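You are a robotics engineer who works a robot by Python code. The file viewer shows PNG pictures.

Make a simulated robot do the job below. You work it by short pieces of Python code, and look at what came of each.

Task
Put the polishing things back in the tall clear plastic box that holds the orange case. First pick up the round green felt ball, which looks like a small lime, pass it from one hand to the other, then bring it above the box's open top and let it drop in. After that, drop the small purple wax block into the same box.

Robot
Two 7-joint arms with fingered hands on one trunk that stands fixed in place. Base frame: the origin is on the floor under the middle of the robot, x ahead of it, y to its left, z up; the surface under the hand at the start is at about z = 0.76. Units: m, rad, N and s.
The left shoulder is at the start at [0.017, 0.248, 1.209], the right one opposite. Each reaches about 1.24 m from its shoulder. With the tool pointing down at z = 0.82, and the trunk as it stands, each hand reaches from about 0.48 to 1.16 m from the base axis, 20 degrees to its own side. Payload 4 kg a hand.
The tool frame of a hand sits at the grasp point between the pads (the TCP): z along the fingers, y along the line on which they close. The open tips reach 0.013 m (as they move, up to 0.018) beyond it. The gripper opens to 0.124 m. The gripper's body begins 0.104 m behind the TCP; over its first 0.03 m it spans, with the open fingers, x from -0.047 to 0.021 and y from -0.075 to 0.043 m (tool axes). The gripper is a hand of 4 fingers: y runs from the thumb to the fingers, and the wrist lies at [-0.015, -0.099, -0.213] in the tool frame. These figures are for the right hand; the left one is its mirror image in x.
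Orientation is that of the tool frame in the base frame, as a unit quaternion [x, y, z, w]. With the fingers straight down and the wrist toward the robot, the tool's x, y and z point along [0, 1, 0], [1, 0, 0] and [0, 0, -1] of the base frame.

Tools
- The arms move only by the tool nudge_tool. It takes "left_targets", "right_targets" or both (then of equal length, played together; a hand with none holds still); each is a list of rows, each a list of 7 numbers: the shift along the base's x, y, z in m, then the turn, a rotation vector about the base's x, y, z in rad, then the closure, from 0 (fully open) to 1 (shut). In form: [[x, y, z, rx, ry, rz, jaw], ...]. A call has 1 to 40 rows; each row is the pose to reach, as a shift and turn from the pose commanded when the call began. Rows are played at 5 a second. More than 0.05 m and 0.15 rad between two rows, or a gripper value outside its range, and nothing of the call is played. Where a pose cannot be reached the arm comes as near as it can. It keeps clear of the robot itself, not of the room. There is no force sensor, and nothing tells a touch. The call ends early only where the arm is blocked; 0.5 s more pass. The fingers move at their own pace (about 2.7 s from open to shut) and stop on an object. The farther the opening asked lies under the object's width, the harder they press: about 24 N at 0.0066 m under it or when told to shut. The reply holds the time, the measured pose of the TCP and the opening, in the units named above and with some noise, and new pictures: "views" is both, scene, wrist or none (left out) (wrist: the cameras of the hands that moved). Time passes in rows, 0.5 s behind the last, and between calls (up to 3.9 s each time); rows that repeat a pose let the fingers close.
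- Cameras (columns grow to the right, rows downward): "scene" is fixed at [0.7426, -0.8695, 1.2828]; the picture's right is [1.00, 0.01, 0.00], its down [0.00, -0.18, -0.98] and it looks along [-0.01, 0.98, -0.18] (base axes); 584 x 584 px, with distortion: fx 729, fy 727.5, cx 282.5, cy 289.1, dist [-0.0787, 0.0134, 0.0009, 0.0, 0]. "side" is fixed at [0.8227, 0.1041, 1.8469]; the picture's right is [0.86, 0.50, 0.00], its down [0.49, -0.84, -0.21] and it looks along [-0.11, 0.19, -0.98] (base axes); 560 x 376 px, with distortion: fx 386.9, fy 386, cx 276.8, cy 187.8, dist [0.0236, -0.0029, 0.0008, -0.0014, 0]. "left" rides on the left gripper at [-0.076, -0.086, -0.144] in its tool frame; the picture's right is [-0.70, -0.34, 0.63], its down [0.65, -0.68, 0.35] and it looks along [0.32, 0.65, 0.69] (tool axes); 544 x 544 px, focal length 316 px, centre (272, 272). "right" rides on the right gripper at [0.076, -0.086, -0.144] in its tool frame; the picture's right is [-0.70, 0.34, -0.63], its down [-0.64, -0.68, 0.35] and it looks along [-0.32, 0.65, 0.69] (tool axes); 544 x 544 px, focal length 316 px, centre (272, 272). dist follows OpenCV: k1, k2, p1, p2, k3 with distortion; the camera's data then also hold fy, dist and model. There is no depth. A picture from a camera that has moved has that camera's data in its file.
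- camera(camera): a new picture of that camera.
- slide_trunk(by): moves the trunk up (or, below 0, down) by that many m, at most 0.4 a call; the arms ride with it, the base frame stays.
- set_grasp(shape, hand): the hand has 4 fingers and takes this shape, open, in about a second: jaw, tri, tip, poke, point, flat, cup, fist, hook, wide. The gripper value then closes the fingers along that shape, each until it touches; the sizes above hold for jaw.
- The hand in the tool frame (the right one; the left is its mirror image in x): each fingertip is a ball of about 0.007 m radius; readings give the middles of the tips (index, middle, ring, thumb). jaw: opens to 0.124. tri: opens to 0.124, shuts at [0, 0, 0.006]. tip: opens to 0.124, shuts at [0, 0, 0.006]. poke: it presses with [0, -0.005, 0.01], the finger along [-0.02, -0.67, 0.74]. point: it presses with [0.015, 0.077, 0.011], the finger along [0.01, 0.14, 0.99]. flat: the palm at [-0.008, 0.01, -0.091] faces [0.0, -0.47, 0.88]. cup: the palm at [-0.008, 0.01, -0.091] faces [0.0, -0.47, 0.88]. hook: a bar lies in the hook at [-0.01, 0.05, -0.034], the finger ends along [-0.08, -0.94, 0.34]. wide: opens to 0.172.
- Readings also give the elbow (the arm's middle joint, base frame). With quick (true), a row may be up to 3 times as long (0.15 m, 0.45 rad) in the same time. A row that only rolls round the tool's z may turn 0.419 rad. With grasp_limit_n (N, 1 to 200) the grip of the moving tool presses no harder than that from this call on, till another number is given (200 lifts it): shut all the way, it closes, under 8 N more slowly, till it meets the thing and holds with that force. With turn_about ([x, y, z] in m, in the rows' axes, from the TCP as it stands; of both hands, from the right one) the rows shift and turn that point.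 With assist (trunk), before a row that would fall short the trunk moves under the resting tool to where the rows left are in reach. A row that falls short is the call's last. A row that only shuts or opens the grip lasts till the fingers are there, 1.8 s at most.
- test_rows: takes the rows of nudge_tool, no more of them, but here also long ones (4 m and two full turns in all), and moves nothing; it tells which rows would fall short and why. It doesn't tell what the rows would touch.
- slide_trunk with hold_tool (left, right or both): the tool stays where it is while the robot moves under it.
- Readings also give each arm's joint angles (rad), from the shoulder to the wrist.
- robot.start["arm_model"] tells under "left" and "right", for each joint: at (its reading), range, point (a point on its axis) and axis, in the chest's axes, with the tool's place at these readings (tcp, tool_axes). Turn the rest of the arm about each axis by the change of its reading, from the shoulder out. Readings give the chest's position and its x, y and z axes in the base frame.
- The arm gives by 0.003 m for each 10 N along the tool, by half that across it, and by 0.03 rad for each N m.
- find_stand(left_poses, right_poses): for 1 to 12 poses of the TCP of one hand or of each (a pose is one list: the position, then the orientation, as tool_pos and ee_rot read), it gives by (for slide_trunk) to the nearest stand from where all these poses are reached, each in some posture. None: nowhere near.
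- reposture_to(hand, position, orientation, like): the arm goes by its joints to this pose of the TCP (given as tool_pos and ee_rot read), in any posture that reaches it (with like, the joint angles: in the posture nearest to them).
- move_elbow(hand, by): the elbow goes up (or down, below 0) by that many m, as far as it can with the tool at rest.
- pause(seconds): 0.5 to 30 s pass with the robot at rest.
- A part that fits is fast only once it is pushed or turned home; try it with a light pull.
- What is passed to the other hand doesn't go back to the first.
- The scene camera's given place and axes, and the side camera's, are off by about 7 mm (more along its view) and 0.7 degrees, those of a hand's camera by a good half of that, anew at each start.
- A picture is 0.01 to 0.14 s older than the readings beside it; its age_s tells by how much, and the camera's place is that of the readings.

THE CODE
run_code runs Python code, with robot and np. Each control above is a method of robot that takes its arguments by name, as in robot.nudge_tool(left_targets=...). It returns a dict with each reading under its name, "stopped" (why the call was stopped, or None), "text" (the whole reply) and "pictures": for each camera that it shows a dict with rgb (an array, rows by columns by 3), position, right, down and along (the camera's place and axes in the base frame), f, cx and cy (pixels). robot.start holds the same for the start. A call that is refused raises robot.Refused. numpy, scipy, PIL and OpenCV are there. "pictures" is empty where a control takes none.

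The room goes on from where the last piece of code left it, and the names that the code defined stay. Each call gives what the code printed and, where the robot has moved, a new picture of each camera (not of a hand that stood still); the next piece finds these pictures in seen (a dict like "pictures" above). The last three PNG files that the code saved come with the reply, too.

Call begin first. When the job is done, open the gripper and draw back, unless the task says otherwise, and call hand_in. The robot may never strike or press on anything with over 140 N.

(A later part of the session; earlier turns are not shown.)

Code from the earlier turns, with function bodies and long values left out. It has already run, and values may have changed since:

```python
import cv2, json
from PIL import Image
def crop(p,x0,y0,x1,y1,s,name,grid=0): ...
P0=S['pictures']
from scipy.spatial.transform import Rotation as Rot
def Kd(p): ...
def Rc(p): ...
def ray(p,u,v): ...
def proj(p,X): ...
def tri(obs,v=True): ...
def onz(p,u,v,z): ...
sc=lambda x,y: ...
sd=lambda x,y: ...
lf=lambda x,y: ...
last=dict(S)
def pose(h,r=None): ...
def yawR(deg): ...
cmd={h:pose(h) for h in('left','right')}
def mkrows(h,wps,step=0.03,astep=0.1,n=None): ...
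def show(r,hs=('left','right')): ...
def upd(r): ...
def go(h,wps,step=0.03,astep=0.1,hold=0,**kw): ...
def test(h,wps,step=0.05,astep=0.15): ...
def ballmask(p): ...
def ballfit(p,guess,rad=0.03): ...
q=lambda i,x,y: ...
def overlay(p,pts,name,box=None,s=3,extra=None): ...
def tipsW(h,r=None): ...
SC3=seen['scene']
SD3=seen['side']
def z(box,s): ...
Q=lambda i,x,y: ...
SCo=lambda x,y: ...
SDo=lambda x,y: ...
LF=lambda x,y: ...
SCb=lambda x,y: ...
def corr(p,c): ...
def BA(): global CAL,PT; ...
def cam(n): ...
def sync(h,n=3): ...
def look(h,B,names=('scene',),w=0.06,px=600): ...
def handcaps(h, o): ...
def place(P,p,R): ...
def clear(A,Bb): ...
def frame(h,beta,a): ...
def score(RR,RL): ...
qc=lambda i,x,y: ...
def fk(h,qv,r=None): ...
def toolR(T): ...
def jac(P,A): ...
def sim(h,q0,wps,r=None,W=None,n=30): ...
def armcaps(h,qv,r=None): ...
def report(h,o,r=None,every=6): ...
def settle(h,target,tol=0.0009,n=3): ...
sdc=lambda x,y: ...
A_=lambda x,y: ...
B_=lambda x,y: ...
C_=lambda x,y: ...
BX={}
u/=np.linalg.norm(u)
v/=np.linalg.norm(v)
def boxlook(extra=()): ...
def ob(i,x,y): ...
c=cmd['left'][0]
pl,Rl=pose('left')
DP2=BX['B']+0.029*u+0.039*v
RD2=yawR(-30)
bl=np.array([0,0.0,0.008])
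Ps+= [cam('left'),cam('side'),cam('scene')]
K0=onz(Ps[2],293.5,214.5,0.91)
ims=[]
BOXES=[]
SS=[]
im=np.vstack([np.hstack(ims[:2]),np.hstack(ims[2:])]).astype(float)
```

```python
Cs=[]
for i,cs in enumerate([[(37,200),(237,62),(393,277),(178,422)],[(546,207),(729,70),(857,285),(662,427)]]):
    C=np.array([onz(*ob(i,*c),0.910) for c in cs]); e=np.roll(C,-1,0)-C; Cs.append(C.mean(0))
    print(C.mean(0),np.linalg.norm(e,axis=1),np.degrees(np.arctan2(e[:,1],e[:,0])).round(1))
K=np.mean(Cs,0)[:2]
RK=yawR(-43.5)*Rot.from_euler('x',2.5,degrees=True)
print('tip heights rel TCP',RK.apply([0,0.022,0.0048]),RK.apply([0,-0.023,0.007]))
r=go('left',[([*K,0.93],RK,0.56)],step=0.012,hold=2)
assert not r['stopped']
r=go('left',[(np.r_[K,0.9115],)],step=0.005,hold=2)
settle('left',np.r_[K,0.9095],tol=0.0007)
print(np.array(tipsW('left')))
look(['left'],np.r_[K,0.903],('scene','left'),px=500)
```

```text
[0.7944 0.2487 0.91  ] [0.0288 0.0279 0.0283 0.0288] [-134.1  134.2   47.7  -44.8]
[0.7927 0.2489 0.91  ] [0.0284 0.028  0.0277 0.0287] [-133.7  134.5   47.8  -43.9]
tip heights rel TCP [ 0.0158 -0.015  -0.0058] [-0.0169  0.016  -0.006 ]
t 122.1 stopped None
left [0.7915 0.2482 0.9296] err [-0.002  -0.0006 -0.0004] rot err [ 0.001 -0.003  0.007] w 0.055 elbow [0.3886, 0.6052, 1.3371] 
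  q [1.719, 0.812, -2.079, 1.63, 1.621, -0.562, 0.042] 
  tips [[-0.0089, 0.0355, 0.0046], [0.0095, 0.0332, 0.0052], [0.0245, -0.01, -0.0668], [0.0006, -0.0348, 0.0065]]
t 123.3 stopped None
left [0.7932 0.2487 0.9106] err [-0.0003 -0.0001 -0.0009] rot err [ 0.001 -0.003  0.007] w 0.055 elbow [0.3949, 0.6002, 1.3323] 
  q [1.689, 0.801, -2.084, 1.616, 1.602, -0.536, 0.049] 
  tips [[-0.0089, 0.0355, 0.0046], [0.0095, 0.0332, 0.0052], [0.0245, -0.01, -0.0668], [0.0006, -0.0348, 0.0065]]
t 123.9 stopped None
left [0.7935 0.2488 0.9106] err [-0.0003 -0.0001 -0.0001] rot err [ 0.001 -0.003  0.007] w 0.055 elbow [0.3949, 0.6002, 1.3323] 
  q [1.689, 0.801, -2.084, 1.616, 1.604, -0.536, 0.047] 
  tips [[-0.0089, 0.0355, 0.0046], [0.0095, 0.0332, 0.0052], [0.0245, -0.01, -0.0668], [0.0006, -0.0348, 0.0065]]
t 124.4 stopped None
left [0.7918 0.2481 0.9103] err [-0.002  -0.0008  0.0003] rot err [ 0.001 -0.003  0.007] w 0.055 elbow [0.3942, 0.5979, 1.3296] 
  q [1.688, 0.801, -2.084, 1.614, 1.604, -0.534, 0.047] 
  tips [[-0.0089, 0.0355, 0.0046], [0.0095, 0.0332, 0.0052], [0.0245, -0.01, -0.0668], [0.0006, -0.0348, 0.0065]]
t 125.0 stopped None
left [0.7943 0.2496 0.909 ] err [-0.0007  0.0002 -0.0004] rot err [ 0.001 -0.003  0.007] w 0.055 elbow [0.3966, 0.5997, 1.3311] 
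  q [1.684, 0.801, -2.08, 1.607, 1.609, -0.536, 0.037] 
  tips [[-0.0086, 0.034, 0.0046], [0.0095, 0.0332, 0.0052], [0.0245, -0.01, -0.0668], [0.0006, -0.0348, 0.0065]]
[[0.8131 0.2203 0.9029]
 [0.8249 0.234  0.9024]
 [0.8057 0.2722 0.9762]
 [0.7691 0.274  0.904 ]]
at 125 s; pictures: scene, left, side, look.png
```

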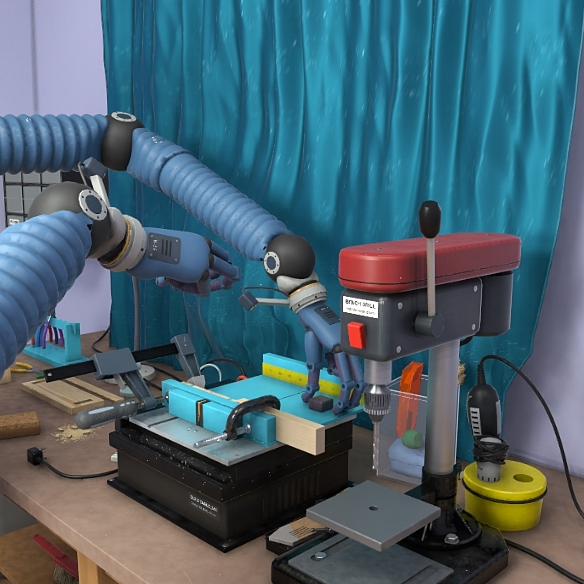

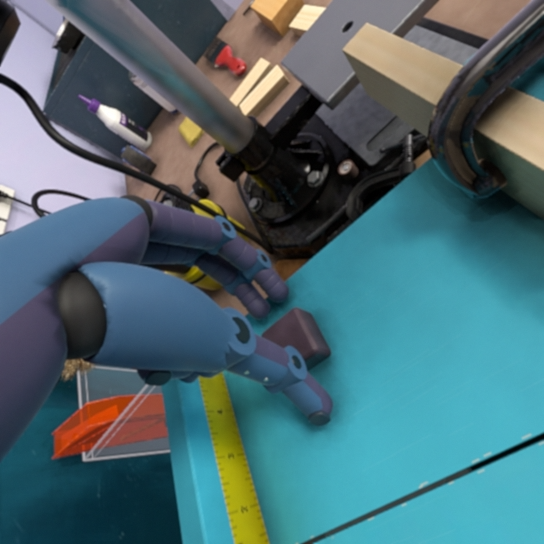

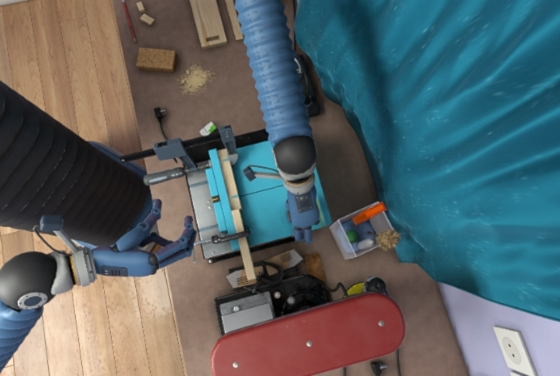

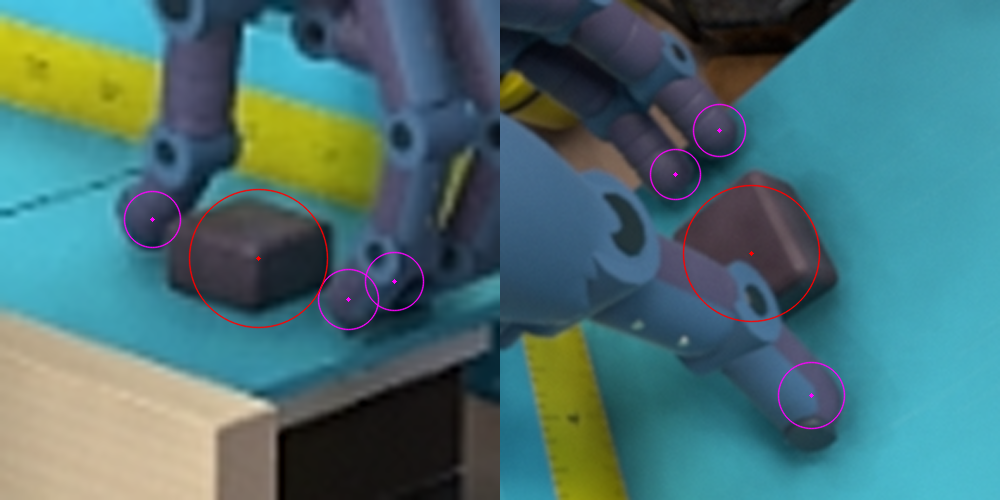

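```python
SN=[]
def snap(tag=''):
    a=cam('left'); b=cam('scene'); pl,Rl=pose('left'); uv=proj(b,pl)[0]
    A=cv2.resize(np.ascontiguousarray(a['rgb'][285:405,250:340]),None,fx=2.8,fy=2.8,interpolation=cv2.INTER_CUBIC)
    x0,y0=int(uv[0]-21),int(uv[1]-20)
    Bb=cv2.resize(np.ascontiguousarray(b['rgb'][y0:y0+42,x0:x0+42]),(A.shape[1],A.shape[1]),interpolation=cv2.INTER_CUBIC)
    im=(255*(np.vstack([A,Bb])/255.)**0.75).astype(np.uint8); cv2.putText(im,'%s %.1f'%(tag,last['time_s']),(5,20),0,0.6,(255,255,0),2)
    SN.append(im); t=last['left_fingertips']; print(tag,last['time_s'],last['left_grip_width'],t[0],t[1],t[3])
def sheet(): 
    Image.fromarray(np.hstack(SN)).save('a.png'); SN.clear()
r=go('left',[(None,None,0.70)],hold=1,grasp_limit_n=14)
r=go('left',[(None,None,1.0)],hold=6); snap('closed')
c=cmd['left'][0]
r=go('left',[(c+[0,0,0.008],)],step=0.003,hold=1); snap('lift')
for i in range(4):
    upd(robot.pause(seconds=2.0)); snap('wait')
sheet()
```

```text
t 126.4 stopped None
left [0.7943 0.2496 0.909 ] err [-0.0007  0.0002 -0.0004] rot err [ 0.001 -0.003  0.007] w 0.0381 elbow [0.3966, 0.5997, 1.3311] 
  q [1.684, 0.801, -2.08, 1.607, 1.609, -0.536, 0.038] 
  tips [[-0.0091, 0.0248, 0.0049], [0.0099, 0.0261, 0.0038], [0.0245, -0.01, -0.0668], [0.0008, -0.0276, 0.0067]]
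t 128.5 stopped None
left [0.7942 0.2495 0.9094] err [-0.0008  0.0001 -0.    ] rot err [ 0.001 -0.003  0.005] w 0.0302 elbow [0.3966, 0.5997, 1.3311] 
  q [1.684, 0.801, -2.08, 1.607, 1.609, -0.534, 0.037] 
  tips [[-0.0075, 0.0214, 0.0046], [0.0083, 0.0227, 0.0055], [0.0242, -0.0068, -0.0803], [0.0008, -0.0218, 0.007]]
closed 128.5 0.0302 [-0.0075, 0.0214, 0.0046] [0.0083, 0.0227, 0.0055] [0.0008, -0.0218, 0.007]
t 129.5 stopped None
left [0.7953 0.2499 0.9187] err [0.0003 0.0005 0.0013] rot err [ 0.002 -0.     0.006] w 0.03 elbow [0.3923, 0.5995, 1.3349] 
  q [1.691, 0.805, -2.073, 1.613, 1.614, -0.548, 0.035] 
  tips [[-0.0085, 0.0232, 0.0047], [0.0083, 0.0227, 0.0055], [0.0242, -0.0068, -0.0803], [0.0008, -0.0218, 0.007]]
lift 129.5 0.03 [-0.0085, 0.0232, 0.0047] [0.0083, 0.0227, 0.0055] [0.0008, -0.0218, 0.007]
wait 131.5 0.03 [-0.0085, 0.0232, 0.0047] [0.0083, 0.0227, 0.0055] [0.0008, -0.0218, 0.007]
wait 133.5 0.03 [-0.0085, 0.0232, 0.0047] [0.0083, 0.0227, 0.0055] [0.0008, -0.0218, 0.007]
wait 135.5 0.0306 [-0.009, 0.0235, 0.0058] [0.0091, 0.0226, 0.0045] [0.0008, -0.0218, 0.007]
wait 137.5 0.0306 [-0.009, 0.0235, 0.0058] [0.0091, 0.0226, 0.0045] [-0.0003, -0.022, 0.007]
at 138 s; pictures: scene, left, side, a.png
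```

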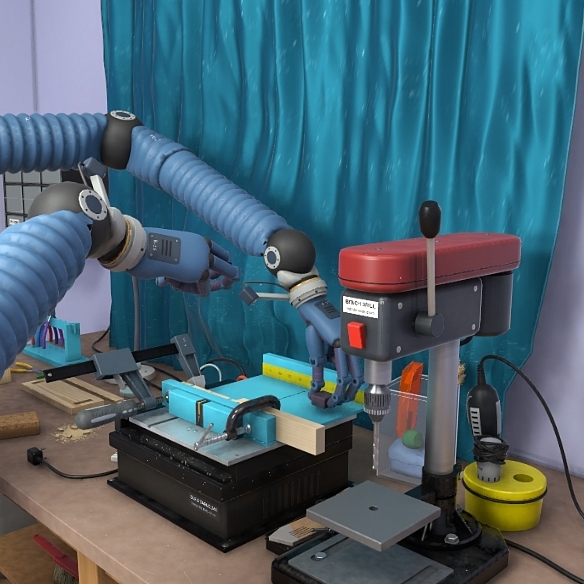

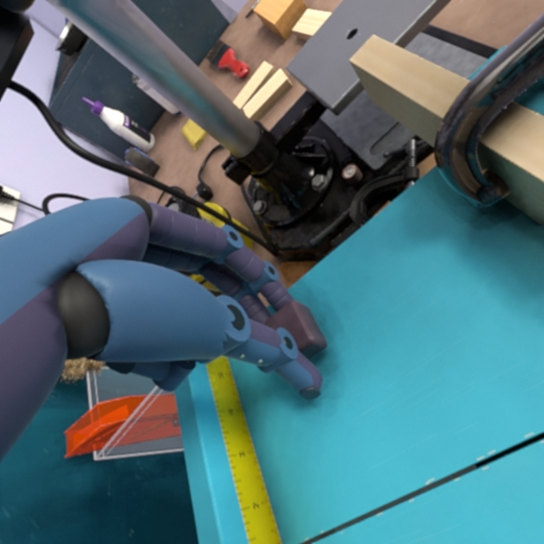

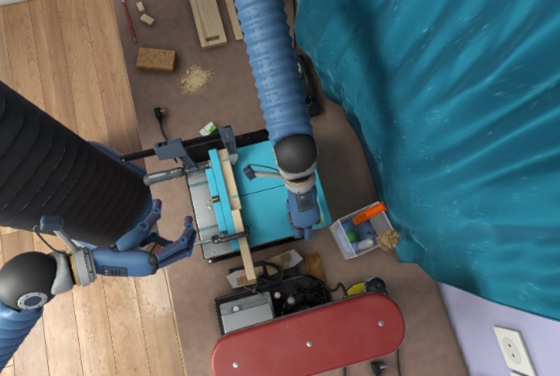

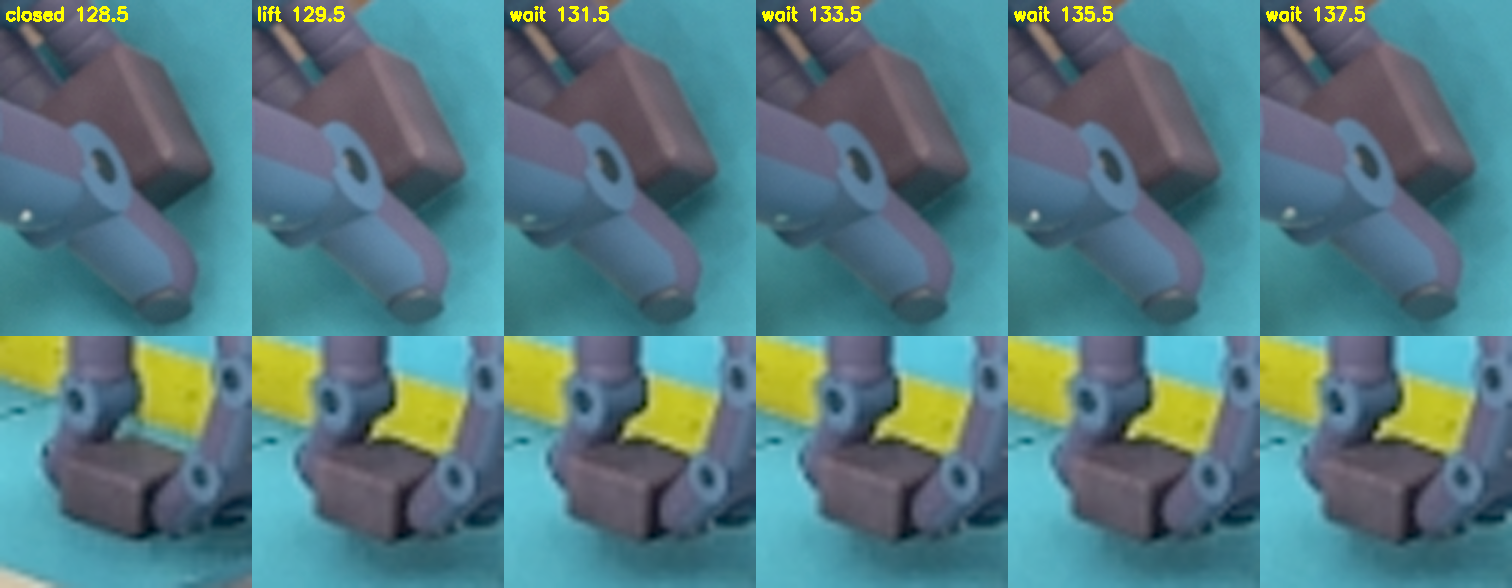

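```python
c=cmd['left'][0]; snap('start')
r=go('left',[(c+[-0.03,0,0.008],),(c+[-0.03,0.02,0.0],),(c+[-0.01,0,0.01],)],step=0.015,hold=1); snap('moved')
r=go('left',[(c+[-0.03,0.0,0.003],yawR(-30)*Rot.from_euler('x',2.5,degrees=True)),(c+[0,0,0.01],)],step=0.018,astep=0.08,hold=1); snap('turned')
upd(robot.pause(seconds=1.5)); snap('wait')
sheet()
```

```text
start 137.5 0.0306 [-0.009, 0.0235, 0.0058] [0.0091, 0.0226, 0.0045] [-0.0003, -0.022, 0.007]
t 139.8 stopped None
left [0.7838 0.2511 0.9269] err [-0.0012  0.0017 -0.0005] rot err [ 0.002 -0.     0.006] w 0.0333 elbow [0.3855, 0.6077, 1.3439] 
  q [1.728, 0.82, -2.098, 1.653, 1.604, -0.548, 0.065] 
  tips [[-0.009, 0.0219, 0.0042], [0.0097, 0.0242, 0.0043], [0.0242, -0.0058, -0.0802], [0.0025, -0.0207, 0.0083]]
moved 139.8 0.0333 [-0.009, 0.0219, 0.0042] [0.0097, 0.0242, 0.0043] [0.0025, -0.0207, 0.0083]
t 141.4 stopped None
left [0.7942 0.2502 0.9304] err [-0.0008  0.0008  0.003 ] rot err [0.001 0.003 0.003] w 0.0305 elbow [0.395, 0.5966, 1.3552] 
  q [1.749, 0.796, -2.131, 1.667, 1.347, -0.571, 0.513] 
  tips [[-0.009, 0.0219, 0.0042], [0.0089, 0.0236, 0.0047], [0.0242, -0.0058, -0.0802], [0.0013, -0.0221, 0.0075]]
turned 141.4 0.0305 [-0.009, 0.0219, 0.0042] [0.0089, 0.0236, 0.0047] [0.0013, -0.0221, 0.0075]
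wait 142.9 0.0304 [-0.009, 0.0219, 0.0042] [0.0089, 0.0236, 0.0047] [0.0006, -0.0212, 0.0079]
at 143 s; pictures: scene, left, side, a.png
```

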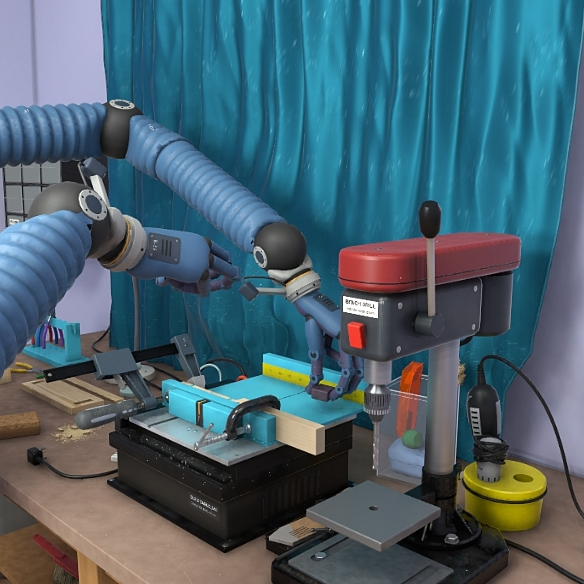

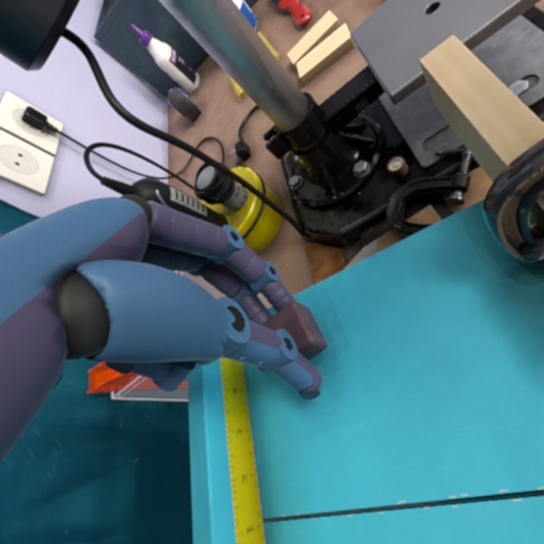

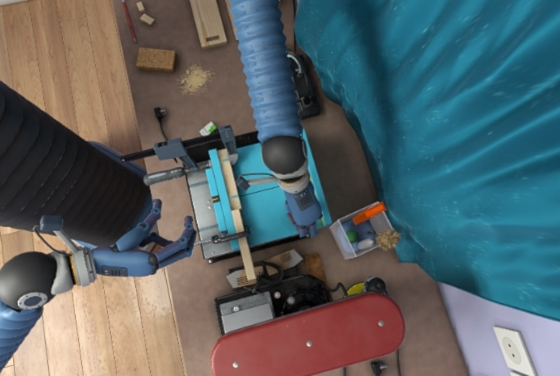

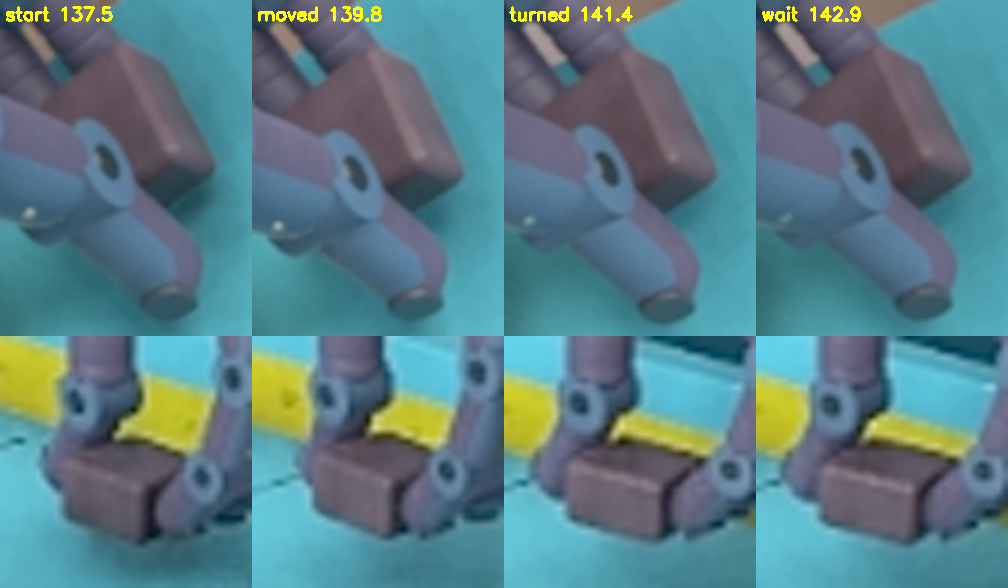

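```python
RD2=cmd['left'][1]
r=go('left',[([0.80,0.255,0.974],)],step=0.008,hold=1); snap('up')
assert 0.026<last['left_grip_width']<0.036
bl=np.array([0,0.001,0.007])
tg=np.r_[DP2[:2],0.967]-RD2.apply(bl)
r=go('left',[(tg,)],step=0.011,hold=2); snap('box')
sheet()
report('left',np.array([last['left_joint angles']]))
boxlook()
```

```text
t 144.5 stopped None
left [0.802  0.2547 0.9751] err [ 0.002  -0.0003  0.0011] rot err [0.001 0.003 0.003] w 0.0304 elbow [0.3855, 0.6048, 1.3742] 
  q [1.801, 0.812, -2.114, 1.67, 1.429, -0.618, 0.447] 
  tips [[-0.009, 0.0219, 0.0042], [0.0089, 0.0236, 0.0047], [0.0242, -0.0058, -0.0802], [0.0006, -0.0212, 0.0079]]
up 144.5 0.0304 [-0.009, 0.0219, 0.0042] [0.0089, 0.0236, 0.0047] [0.0006, -0.0212, 0.0079]
t 147.9 stopped None
left [0.9392 0.2928 0.9744] err [-0.0003  0.0013  0.0004] rot err [-0.002  0.004  0.005] w 0.0304 elbow [0.4429, 0.5404, 1.3298] 
  q [1.667, 0.66, -1.97, 1.21, 1.778, -0.677, -0.021] 
  tips [[-0.009, 0.0219, 0.0042], [0.0089, 0.0236, 0.0047], [0.0242, -0.0058, -0.0802], [0.0012, -0.0216, 0.0073]]
box 147.9 0.0304 [-0.009, 0.0219, 0.0042] [0.0089, 0.0236, 0.0047] [0.0012, -0.0216, 0.0073]
[ 1.67  0.66 -1.97  1.21  1.78 -0.68 -0.02] elb [0.44 0.54 1.33] tcp [0.936 0.29  0.982] lamp 0.130 curt 0.039 zmin 1.149
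[ 1.67  0.66 -1.97  1.21  1.78 -0.68 -0.02] elb [0.44 0.54 1.33] tcp [0.936 0.29  0.982] lamp 0.130 curt 0.039 zmin 1.149
at 148 s; pictures: scene, left, side, a.png, look.png
```

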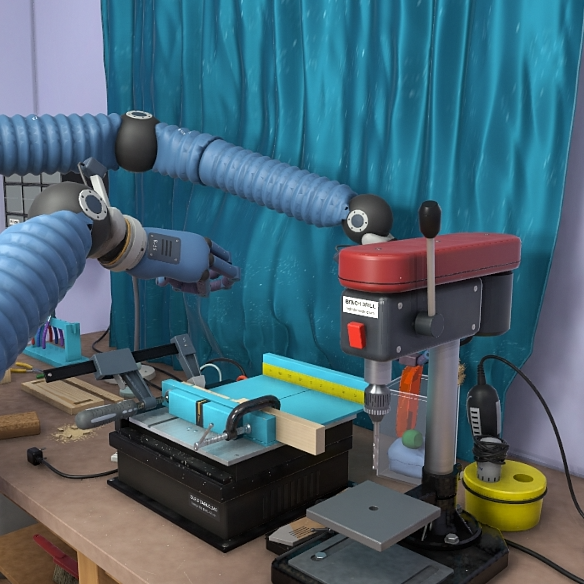

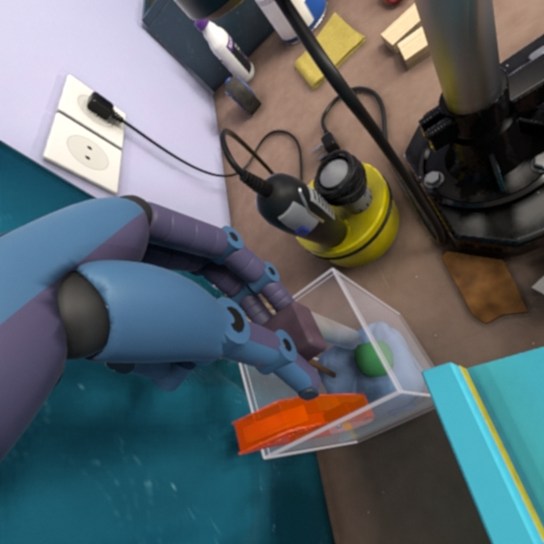

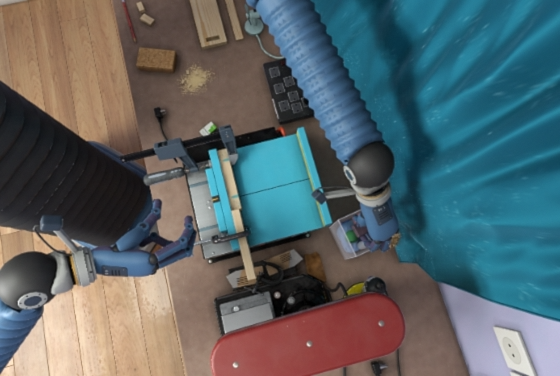

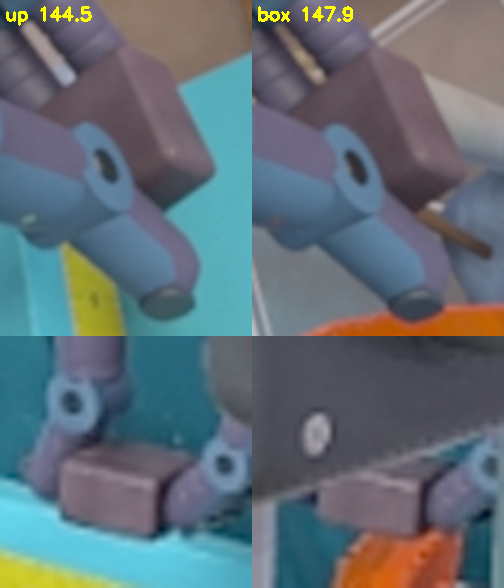

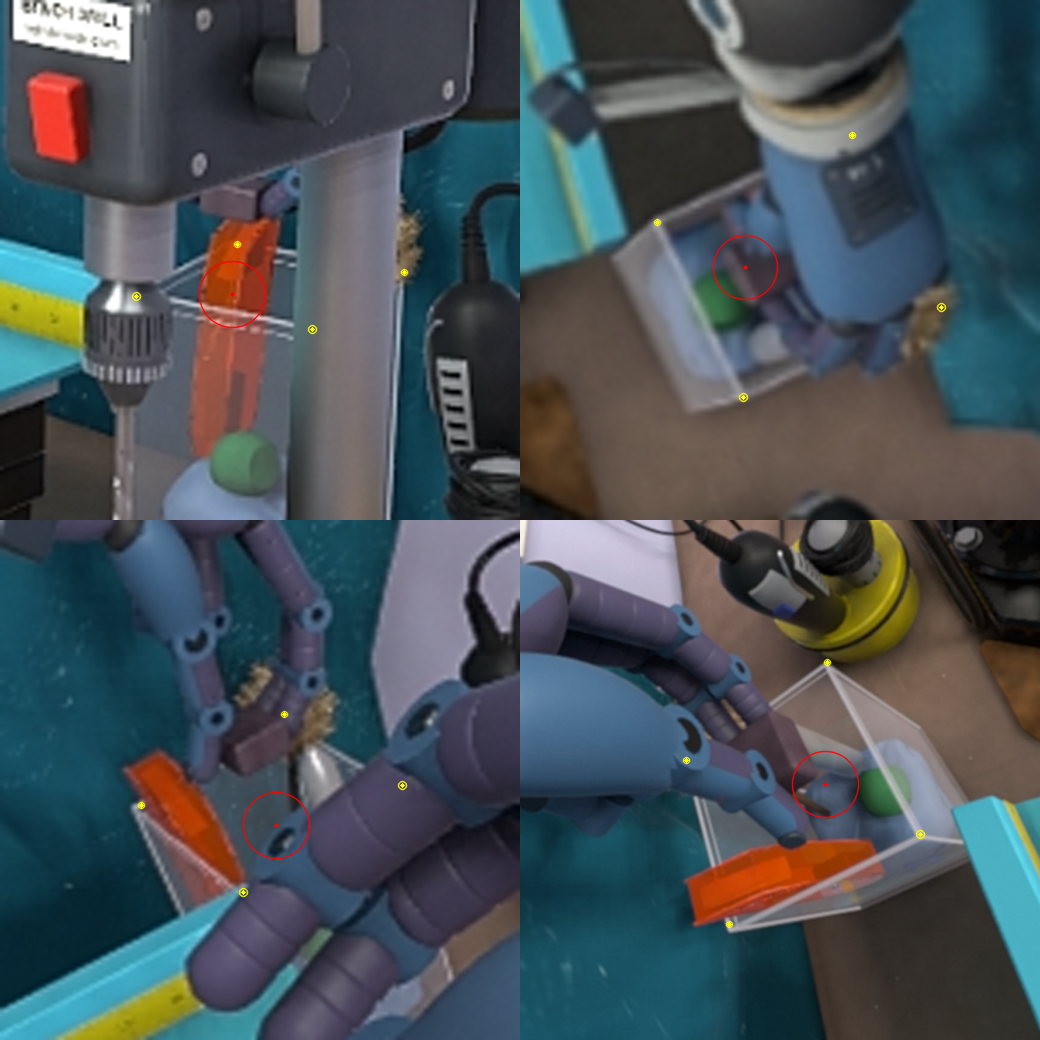

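```python
r=go('left',[(tg+[0.001,-0.001,-0.006],)],step=0.004,hold=2)
r=go('left',[(None,None,0.58)],hold=4)
upd(robot.pause(seconds=1.0))
r=go('left',[(tg+[-0.01,0,0.05],)],step=0.015,hold=1)
boxlook()
```

```text
t 148.7 stopped None
left [0.9418 0.2909 0.9676] err [ 0.0013  0.0004 -0.0004] rot err [-0.002  0.004  0.005] w 0.0304 elbow [0.4409, 0.5355, 1.3247] 
  q [1.656, 0.654, -1.969, 1.199, 1.777, -0.674, -0.024] 
  tips [[-0.009, 0.0219, 0.0042], [0.0089, 0.0236, 0.0047], [0.0242, -0.0058, -0.0802], [0.0012, -0.0216, 0.0073]]
t 150.9 stopped None
left [0.94   0.2907 0.9678] err [-0.0005  0.0002 -0.0002] rot err [-0.002  0.004  0.005] w 0.0524 elbow [0.4409, 0.5355, 1.3247] 
  q [1.656, 0.656, -1.969, 1.201, 1.777, -0.672, -0.023] 
  tips [[-0.0095, 0.034, 0.0043], [0.0085, 0.033, 0.0035], [0.0238, -0.011, -0.0668], [0.0005, -0.0336, 0.007]]
t 153.1 stopped None
left [0.9297 0.2934 1.024 ] err [ 0.0002  0.0019 -0.    ] rot err [0.001 0.003 0.005] w 0.0524 elbow [0.43, 0.5526, 1.3578] 
  q [1.747, 0.686, -1.988, 1.267, 1.789, -0.719, 0.009] 
  tips [[-0.0095, 0.034, 0.0043], [0.0085, 0.033, 0.0035], [0.0238, -0.011, -0.0668], [0.0005, -0.0336, 0.007]]
at 153 s; pictures: scene, left, side, look.png
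```

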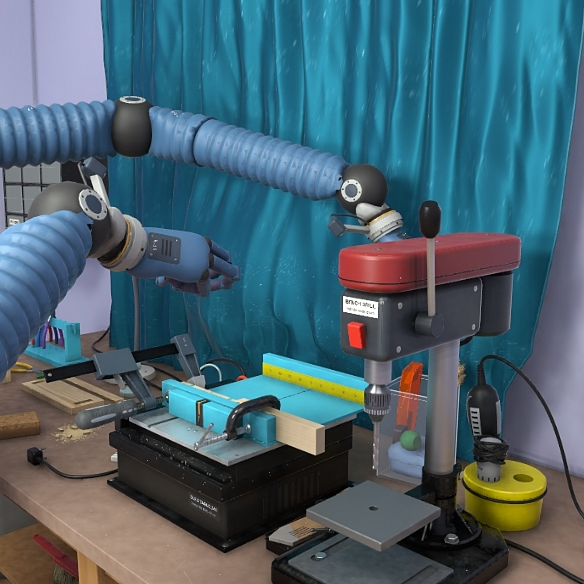

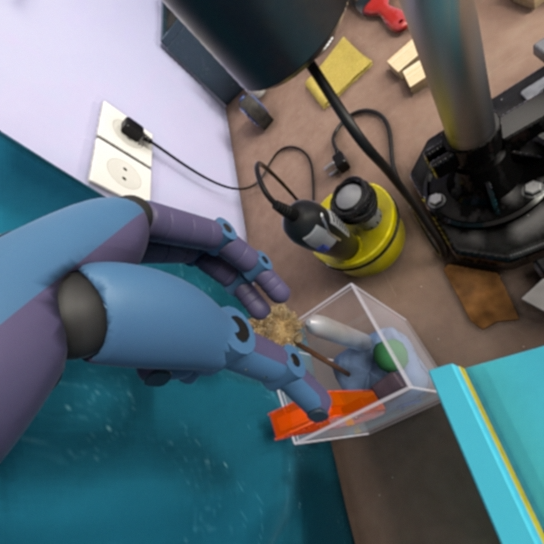

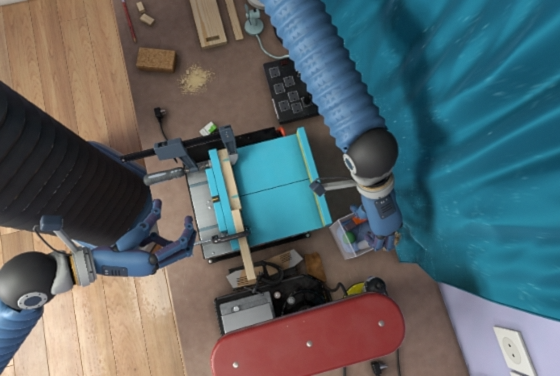

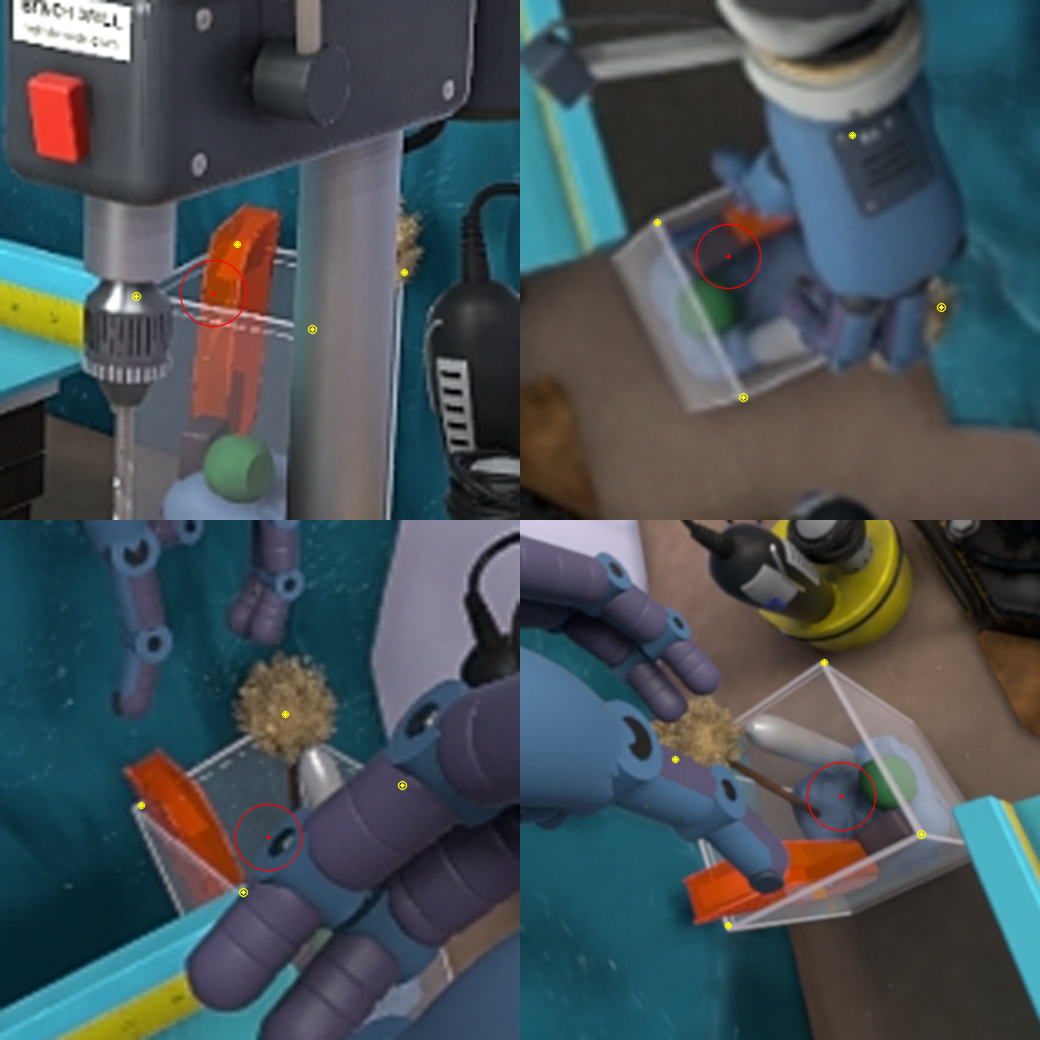

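```python
report('left',sim('left',last['left_joint angles'],[([0.72,0.33,1.16],yawR(-20))]),None,10)
r=go('left',[([0.85,0.30,1.10],yawR(-25))],step=0.02)
report('left',np.array([last['left_joint angles']]))
r=go('left',[([0.72,0.33,1.17],yawR(-20))],step=0.02,hold=1)
report('left',np.array([last['left_joint angles']]))
r=go('left',[(None,None,0.0)],hold=5)
r=go('right',[([0.57,0.06,1.17],None,0.3),(None,None,0.0)],step=0.02,hold=5)
upd(robot.pause(seconds=2.0))
a=cam('scene');b=cam('side')
Image.fromarray(np.hstack([cv2.resize(np.ascontiguousarray(x['rgb'][140:584]),None,fx=1.3,fy=1.3,interpolation=cv2.INTER_CUBIC) for x in(P0['scene'],a)])).save('a.png')
Image.fromarray(np.hstack([cv2.resize(np.ascontiguousarray(x['rgb'][180:280,315:415]),None,fx=6,fy=6,interpolation=cv2.INTER_CUBIC) for x in(P0['side'],b)])).save('b.png')
def diff(x,y):
    d=np.abs(cv2.GaussianBlur(x['rgb'].astype(np.float32),(0,0),1)-cv2.GaussianBlur(y['rgb'].astype(np.float32),(0,0),1)).max(2); return np.clip(d*4,0,255).astype(np.uint8)
d1=diff(P0['scene'],a);d2=np.zeros((584,560),np.uint8);d2[:376]=diff(P0['side'],b)
Image.fromarray(np.hstack([d1,d2])).save('c.png')
```

```text
[ 1.75  0.69 -1.99  1.27  1.79 -0.72  0.01] elb [0.43 0.55 1.36] tcp [0.925 0.291 1.031] lamp 0.142 curt 0.047 zmin 1.198
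[ 1.88  0.81 -2.06  1.52  1.65 -0.72  0.24] elb [0.38 0.6  1.4 ] tcp [0.857 0.304 1.074] lamp 0.151 curt 0.085 zmin 1.230
[ 2.    0.94 -2.09  1.73  1.54 -0.77  0.43] elb [0.32 0.65 1.42] tcp [0.788 0.317 1.117] lamp 0.161 curt 0.123 zmin 1.230
[ 2.11  1.06 -2.1   1.91  1.47 -0.86  0.56] elb [0.27 0.68 1.43] tcp [0.72 0.33 1.16] lamp 0.158 curt 0.161 zmin 1.230
[ 2.11  1.06 -2.1   1.91  1.47 -0.86  0.56] elb [0.27 0.68 1.43] tcp [0.72 0.33 1.16] lamp 0.158 curt 0.161 zmin 1.230
t 154.8 stopped None
left [0.8486 0.2996 1.1022] err [-0.0014 -0.0004  0.0022] rot err [ 0.002  0.001 -0.   ] w 0.0524 elbow [0.3643, 0.6139, 1.4128] 
  q [1.93, 0.838, -2.054, 1.578, 1.607, -0.738, 0.326] 
  tips [[-0.0095, 0.034, 0.0043], [0.0085, 0.033, 0.0035], [0.0238, -0.011, -0.0668], [0.0005, -0.0336, 0.007]]
[ 1.93  0.84 -2.05  1.58  1.61 -0.74  0.33] elb [0.37 0.61 1.41] tcp [0.845 0.297 1.108] lamp 0.162 curt 0.098 zmin 1.228
[ 1.93  0.84 -2.05  1.58  1.61 -0.74  0.33] elb [0.37 0.61 1.41] tcp [0.845 0.297 1.108] lamp 0.162 curt 0.098 zmin 1.228
t 157.1 stopped None
left [0.7184 0.3301 1.1708] err [-0.0016  0.0001  0.0008] rot err [0.002 0.001 0.001] w 0.0524 elbow [0.2604, 0.6841, 1.4337] 
  q [2.143, 1.056, -2.105, 1.922, 1.482, -0.883, 0.562] 
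  tips [[-0.0095, 0.034, 0.0043], [0.0085, 0.033, 0.0035], [0.0238, -0.011, -0.0668], [0.0005, -0.0336, 0.007]]
[ 2.14  1.06 -2.1   1.92  1.48 -0.88  0.56] elb [0.26 0.68 1.44] tcp [0.714 0.327 1.176] lamp 0.163 curt 0.167 zmin 1.228
[ 2.14  1.06 -2.1   1.92  1.48 -0.88  0.56] elb [0.26 0.68 1.44] tcp [0.714 0.327 1.176] lamp 0.163 curt 0.167 zmin 1.228
t 163.2 stopped None
left [0.7179 0.3302 1.1707] err [-0.0021  0.0002  0.0007] rot err [0.002 0.001 0.001] w 0.12 elbow [0.2604, 0.6841, 1.4337] 
  q [2.143, 1.056, -2.105, 1.922, 1.482, -0.885, 0.562] 
  tips [[-0.0092, 0.0688, 0.0046], [0.0092, 0.0698, 0.0057], [0.0238, -0.011, -0.0668], [-0.0005, -0.0693, 0.0012]]
t 170.1 stopped None
right [0.5697 0.0607 1.1708] err [-0.0003  0.0007  0.0008] rot err [0.002 0.001 0.002] w 0.1166 elbow [0.3613, -0.5573, 1.0609] 
  q [0.925, 0.688, -0.92, 2.316, -2.423, 1.019, -1.326] 
  tips [[0.0091, 0.0679, 0.0052], [-0.008, 0.0695, 0.0046], [-0.0248, -0.0104, -0.0674], [0.0005, -0.0681, 0.0016]]
at 173 s; pictures: scene, right, left, side, a.png, b.png, c.png
```

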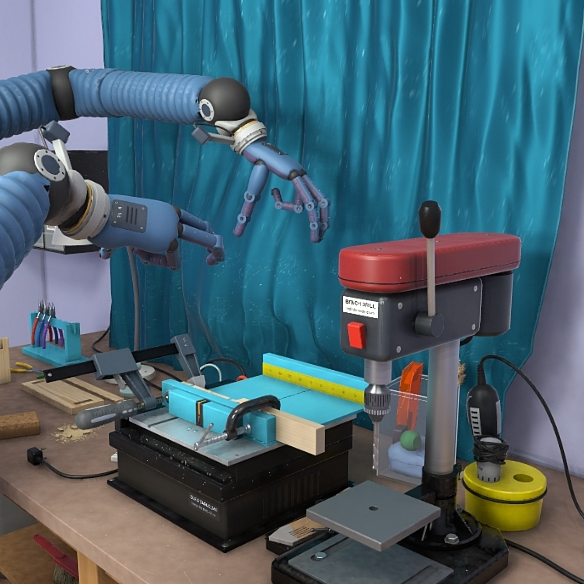

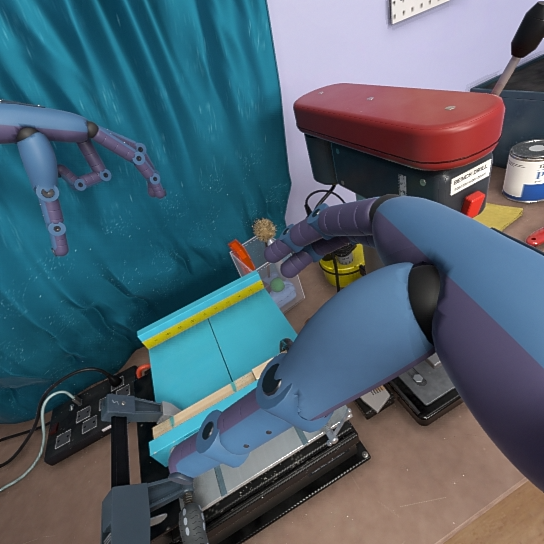

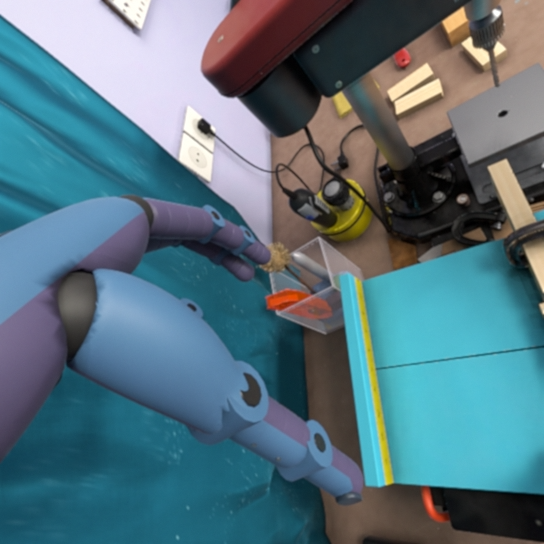

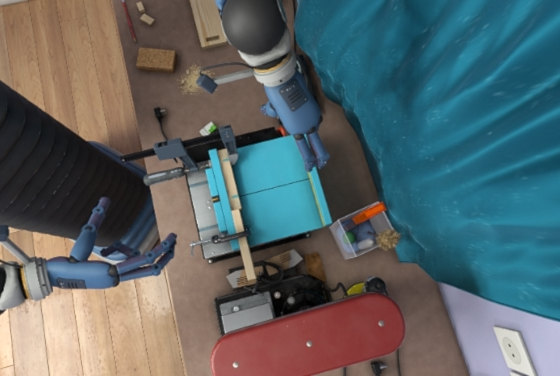

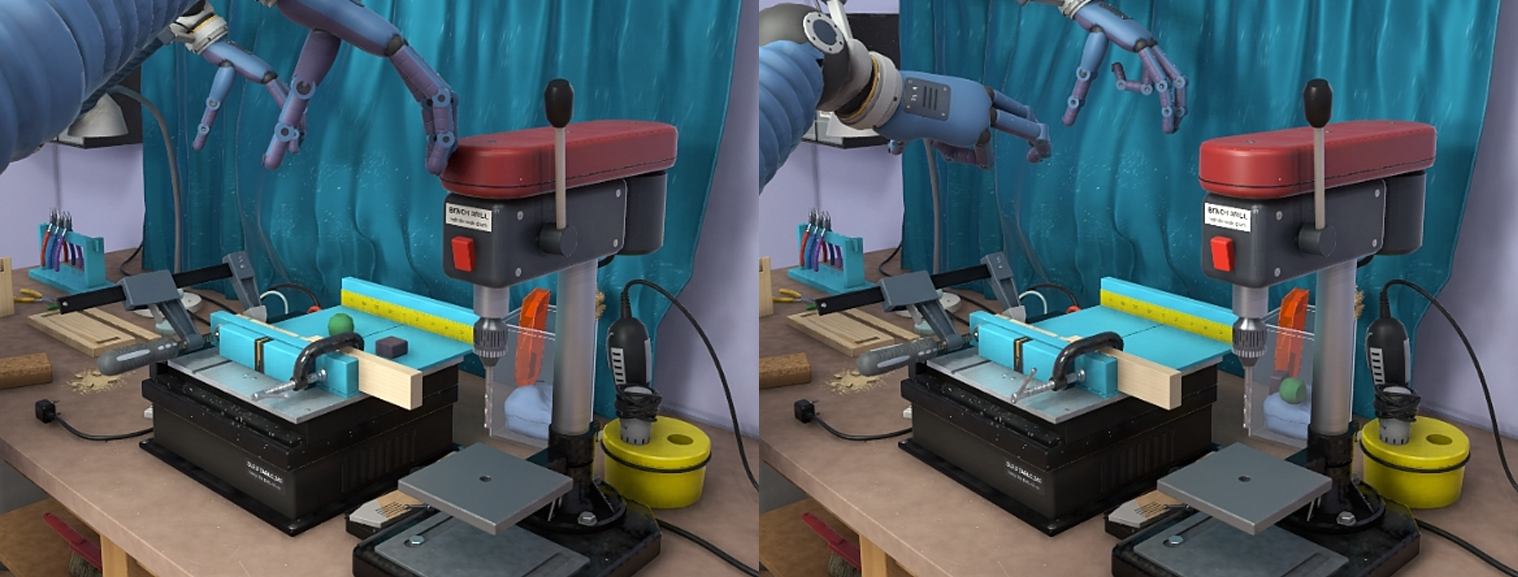

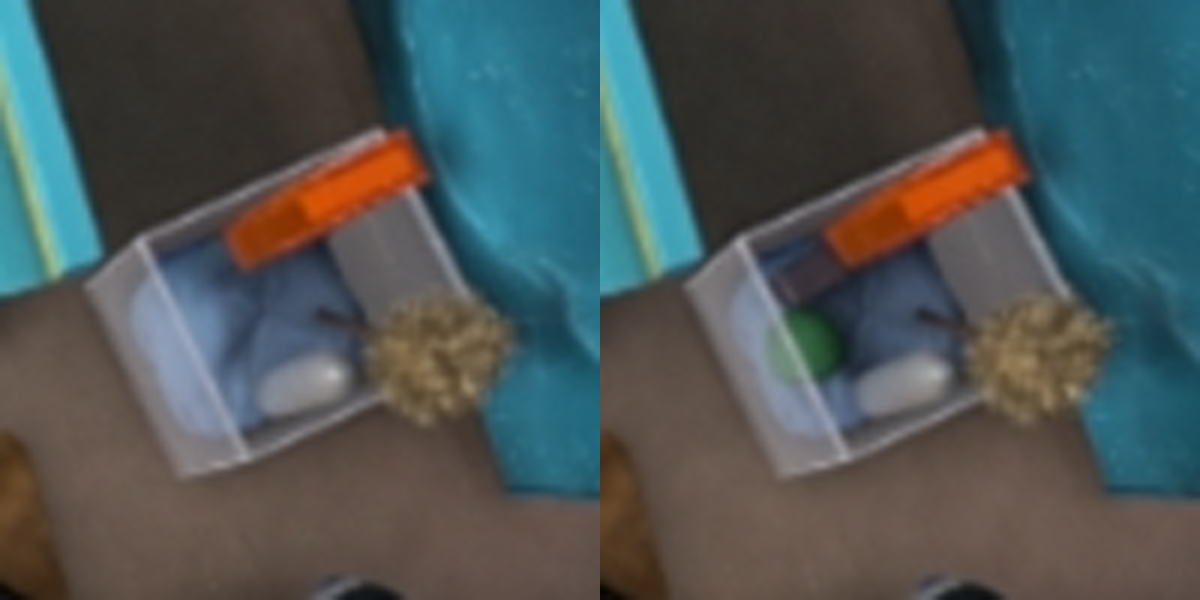

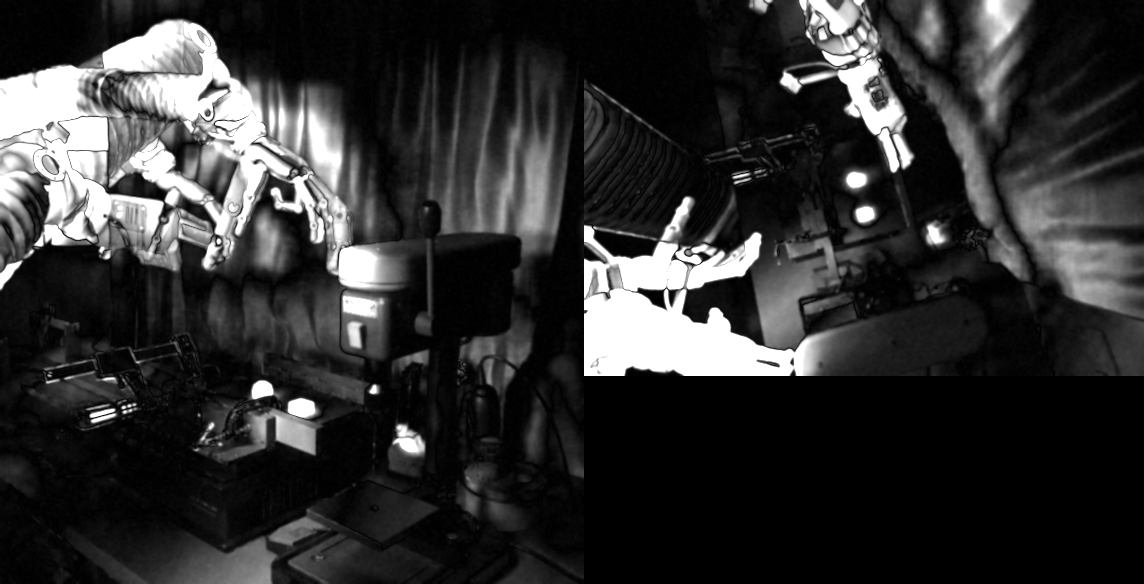

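```python
seq=[('t0',P0['scene'],P0['side']),('t16',SC3,SD3),('t%d'%last['time_s'],a,b)]
for i in range(2):
    upd(robot.pause(seconds=8)); seq.append(('t%d'%last['time_s'],cam('scene'),cam('side')))
def strip(seq,k,box,s):
    ims=[]
    for e in seq:
        im=cv2.resize(np.ascontiguousarray(e[k]['rgb'][box[1]:box[3],box[0]:box[2]]),None,fx=s,fy=s,interpolation=cv2.INTER_CUBIC); cv2.putText(im,e[0],(5,20),0,0.7,(255,255,0),2); ims.append(im)
    return np.hstack(ims)
Image.fromarray(strip(seq,1,(180,385,280,465),3.2)).save('a.png')
Image.fromarray(strip(seq,1,(65,335,205,440),2.3)).save('b.png')
Image.fromarray(strip(seq,2,(135,120,265,270),2.5)).save('c.png')
```

```text
at 192 s; pictures: scene, side, a.png, b.png, c.png
```

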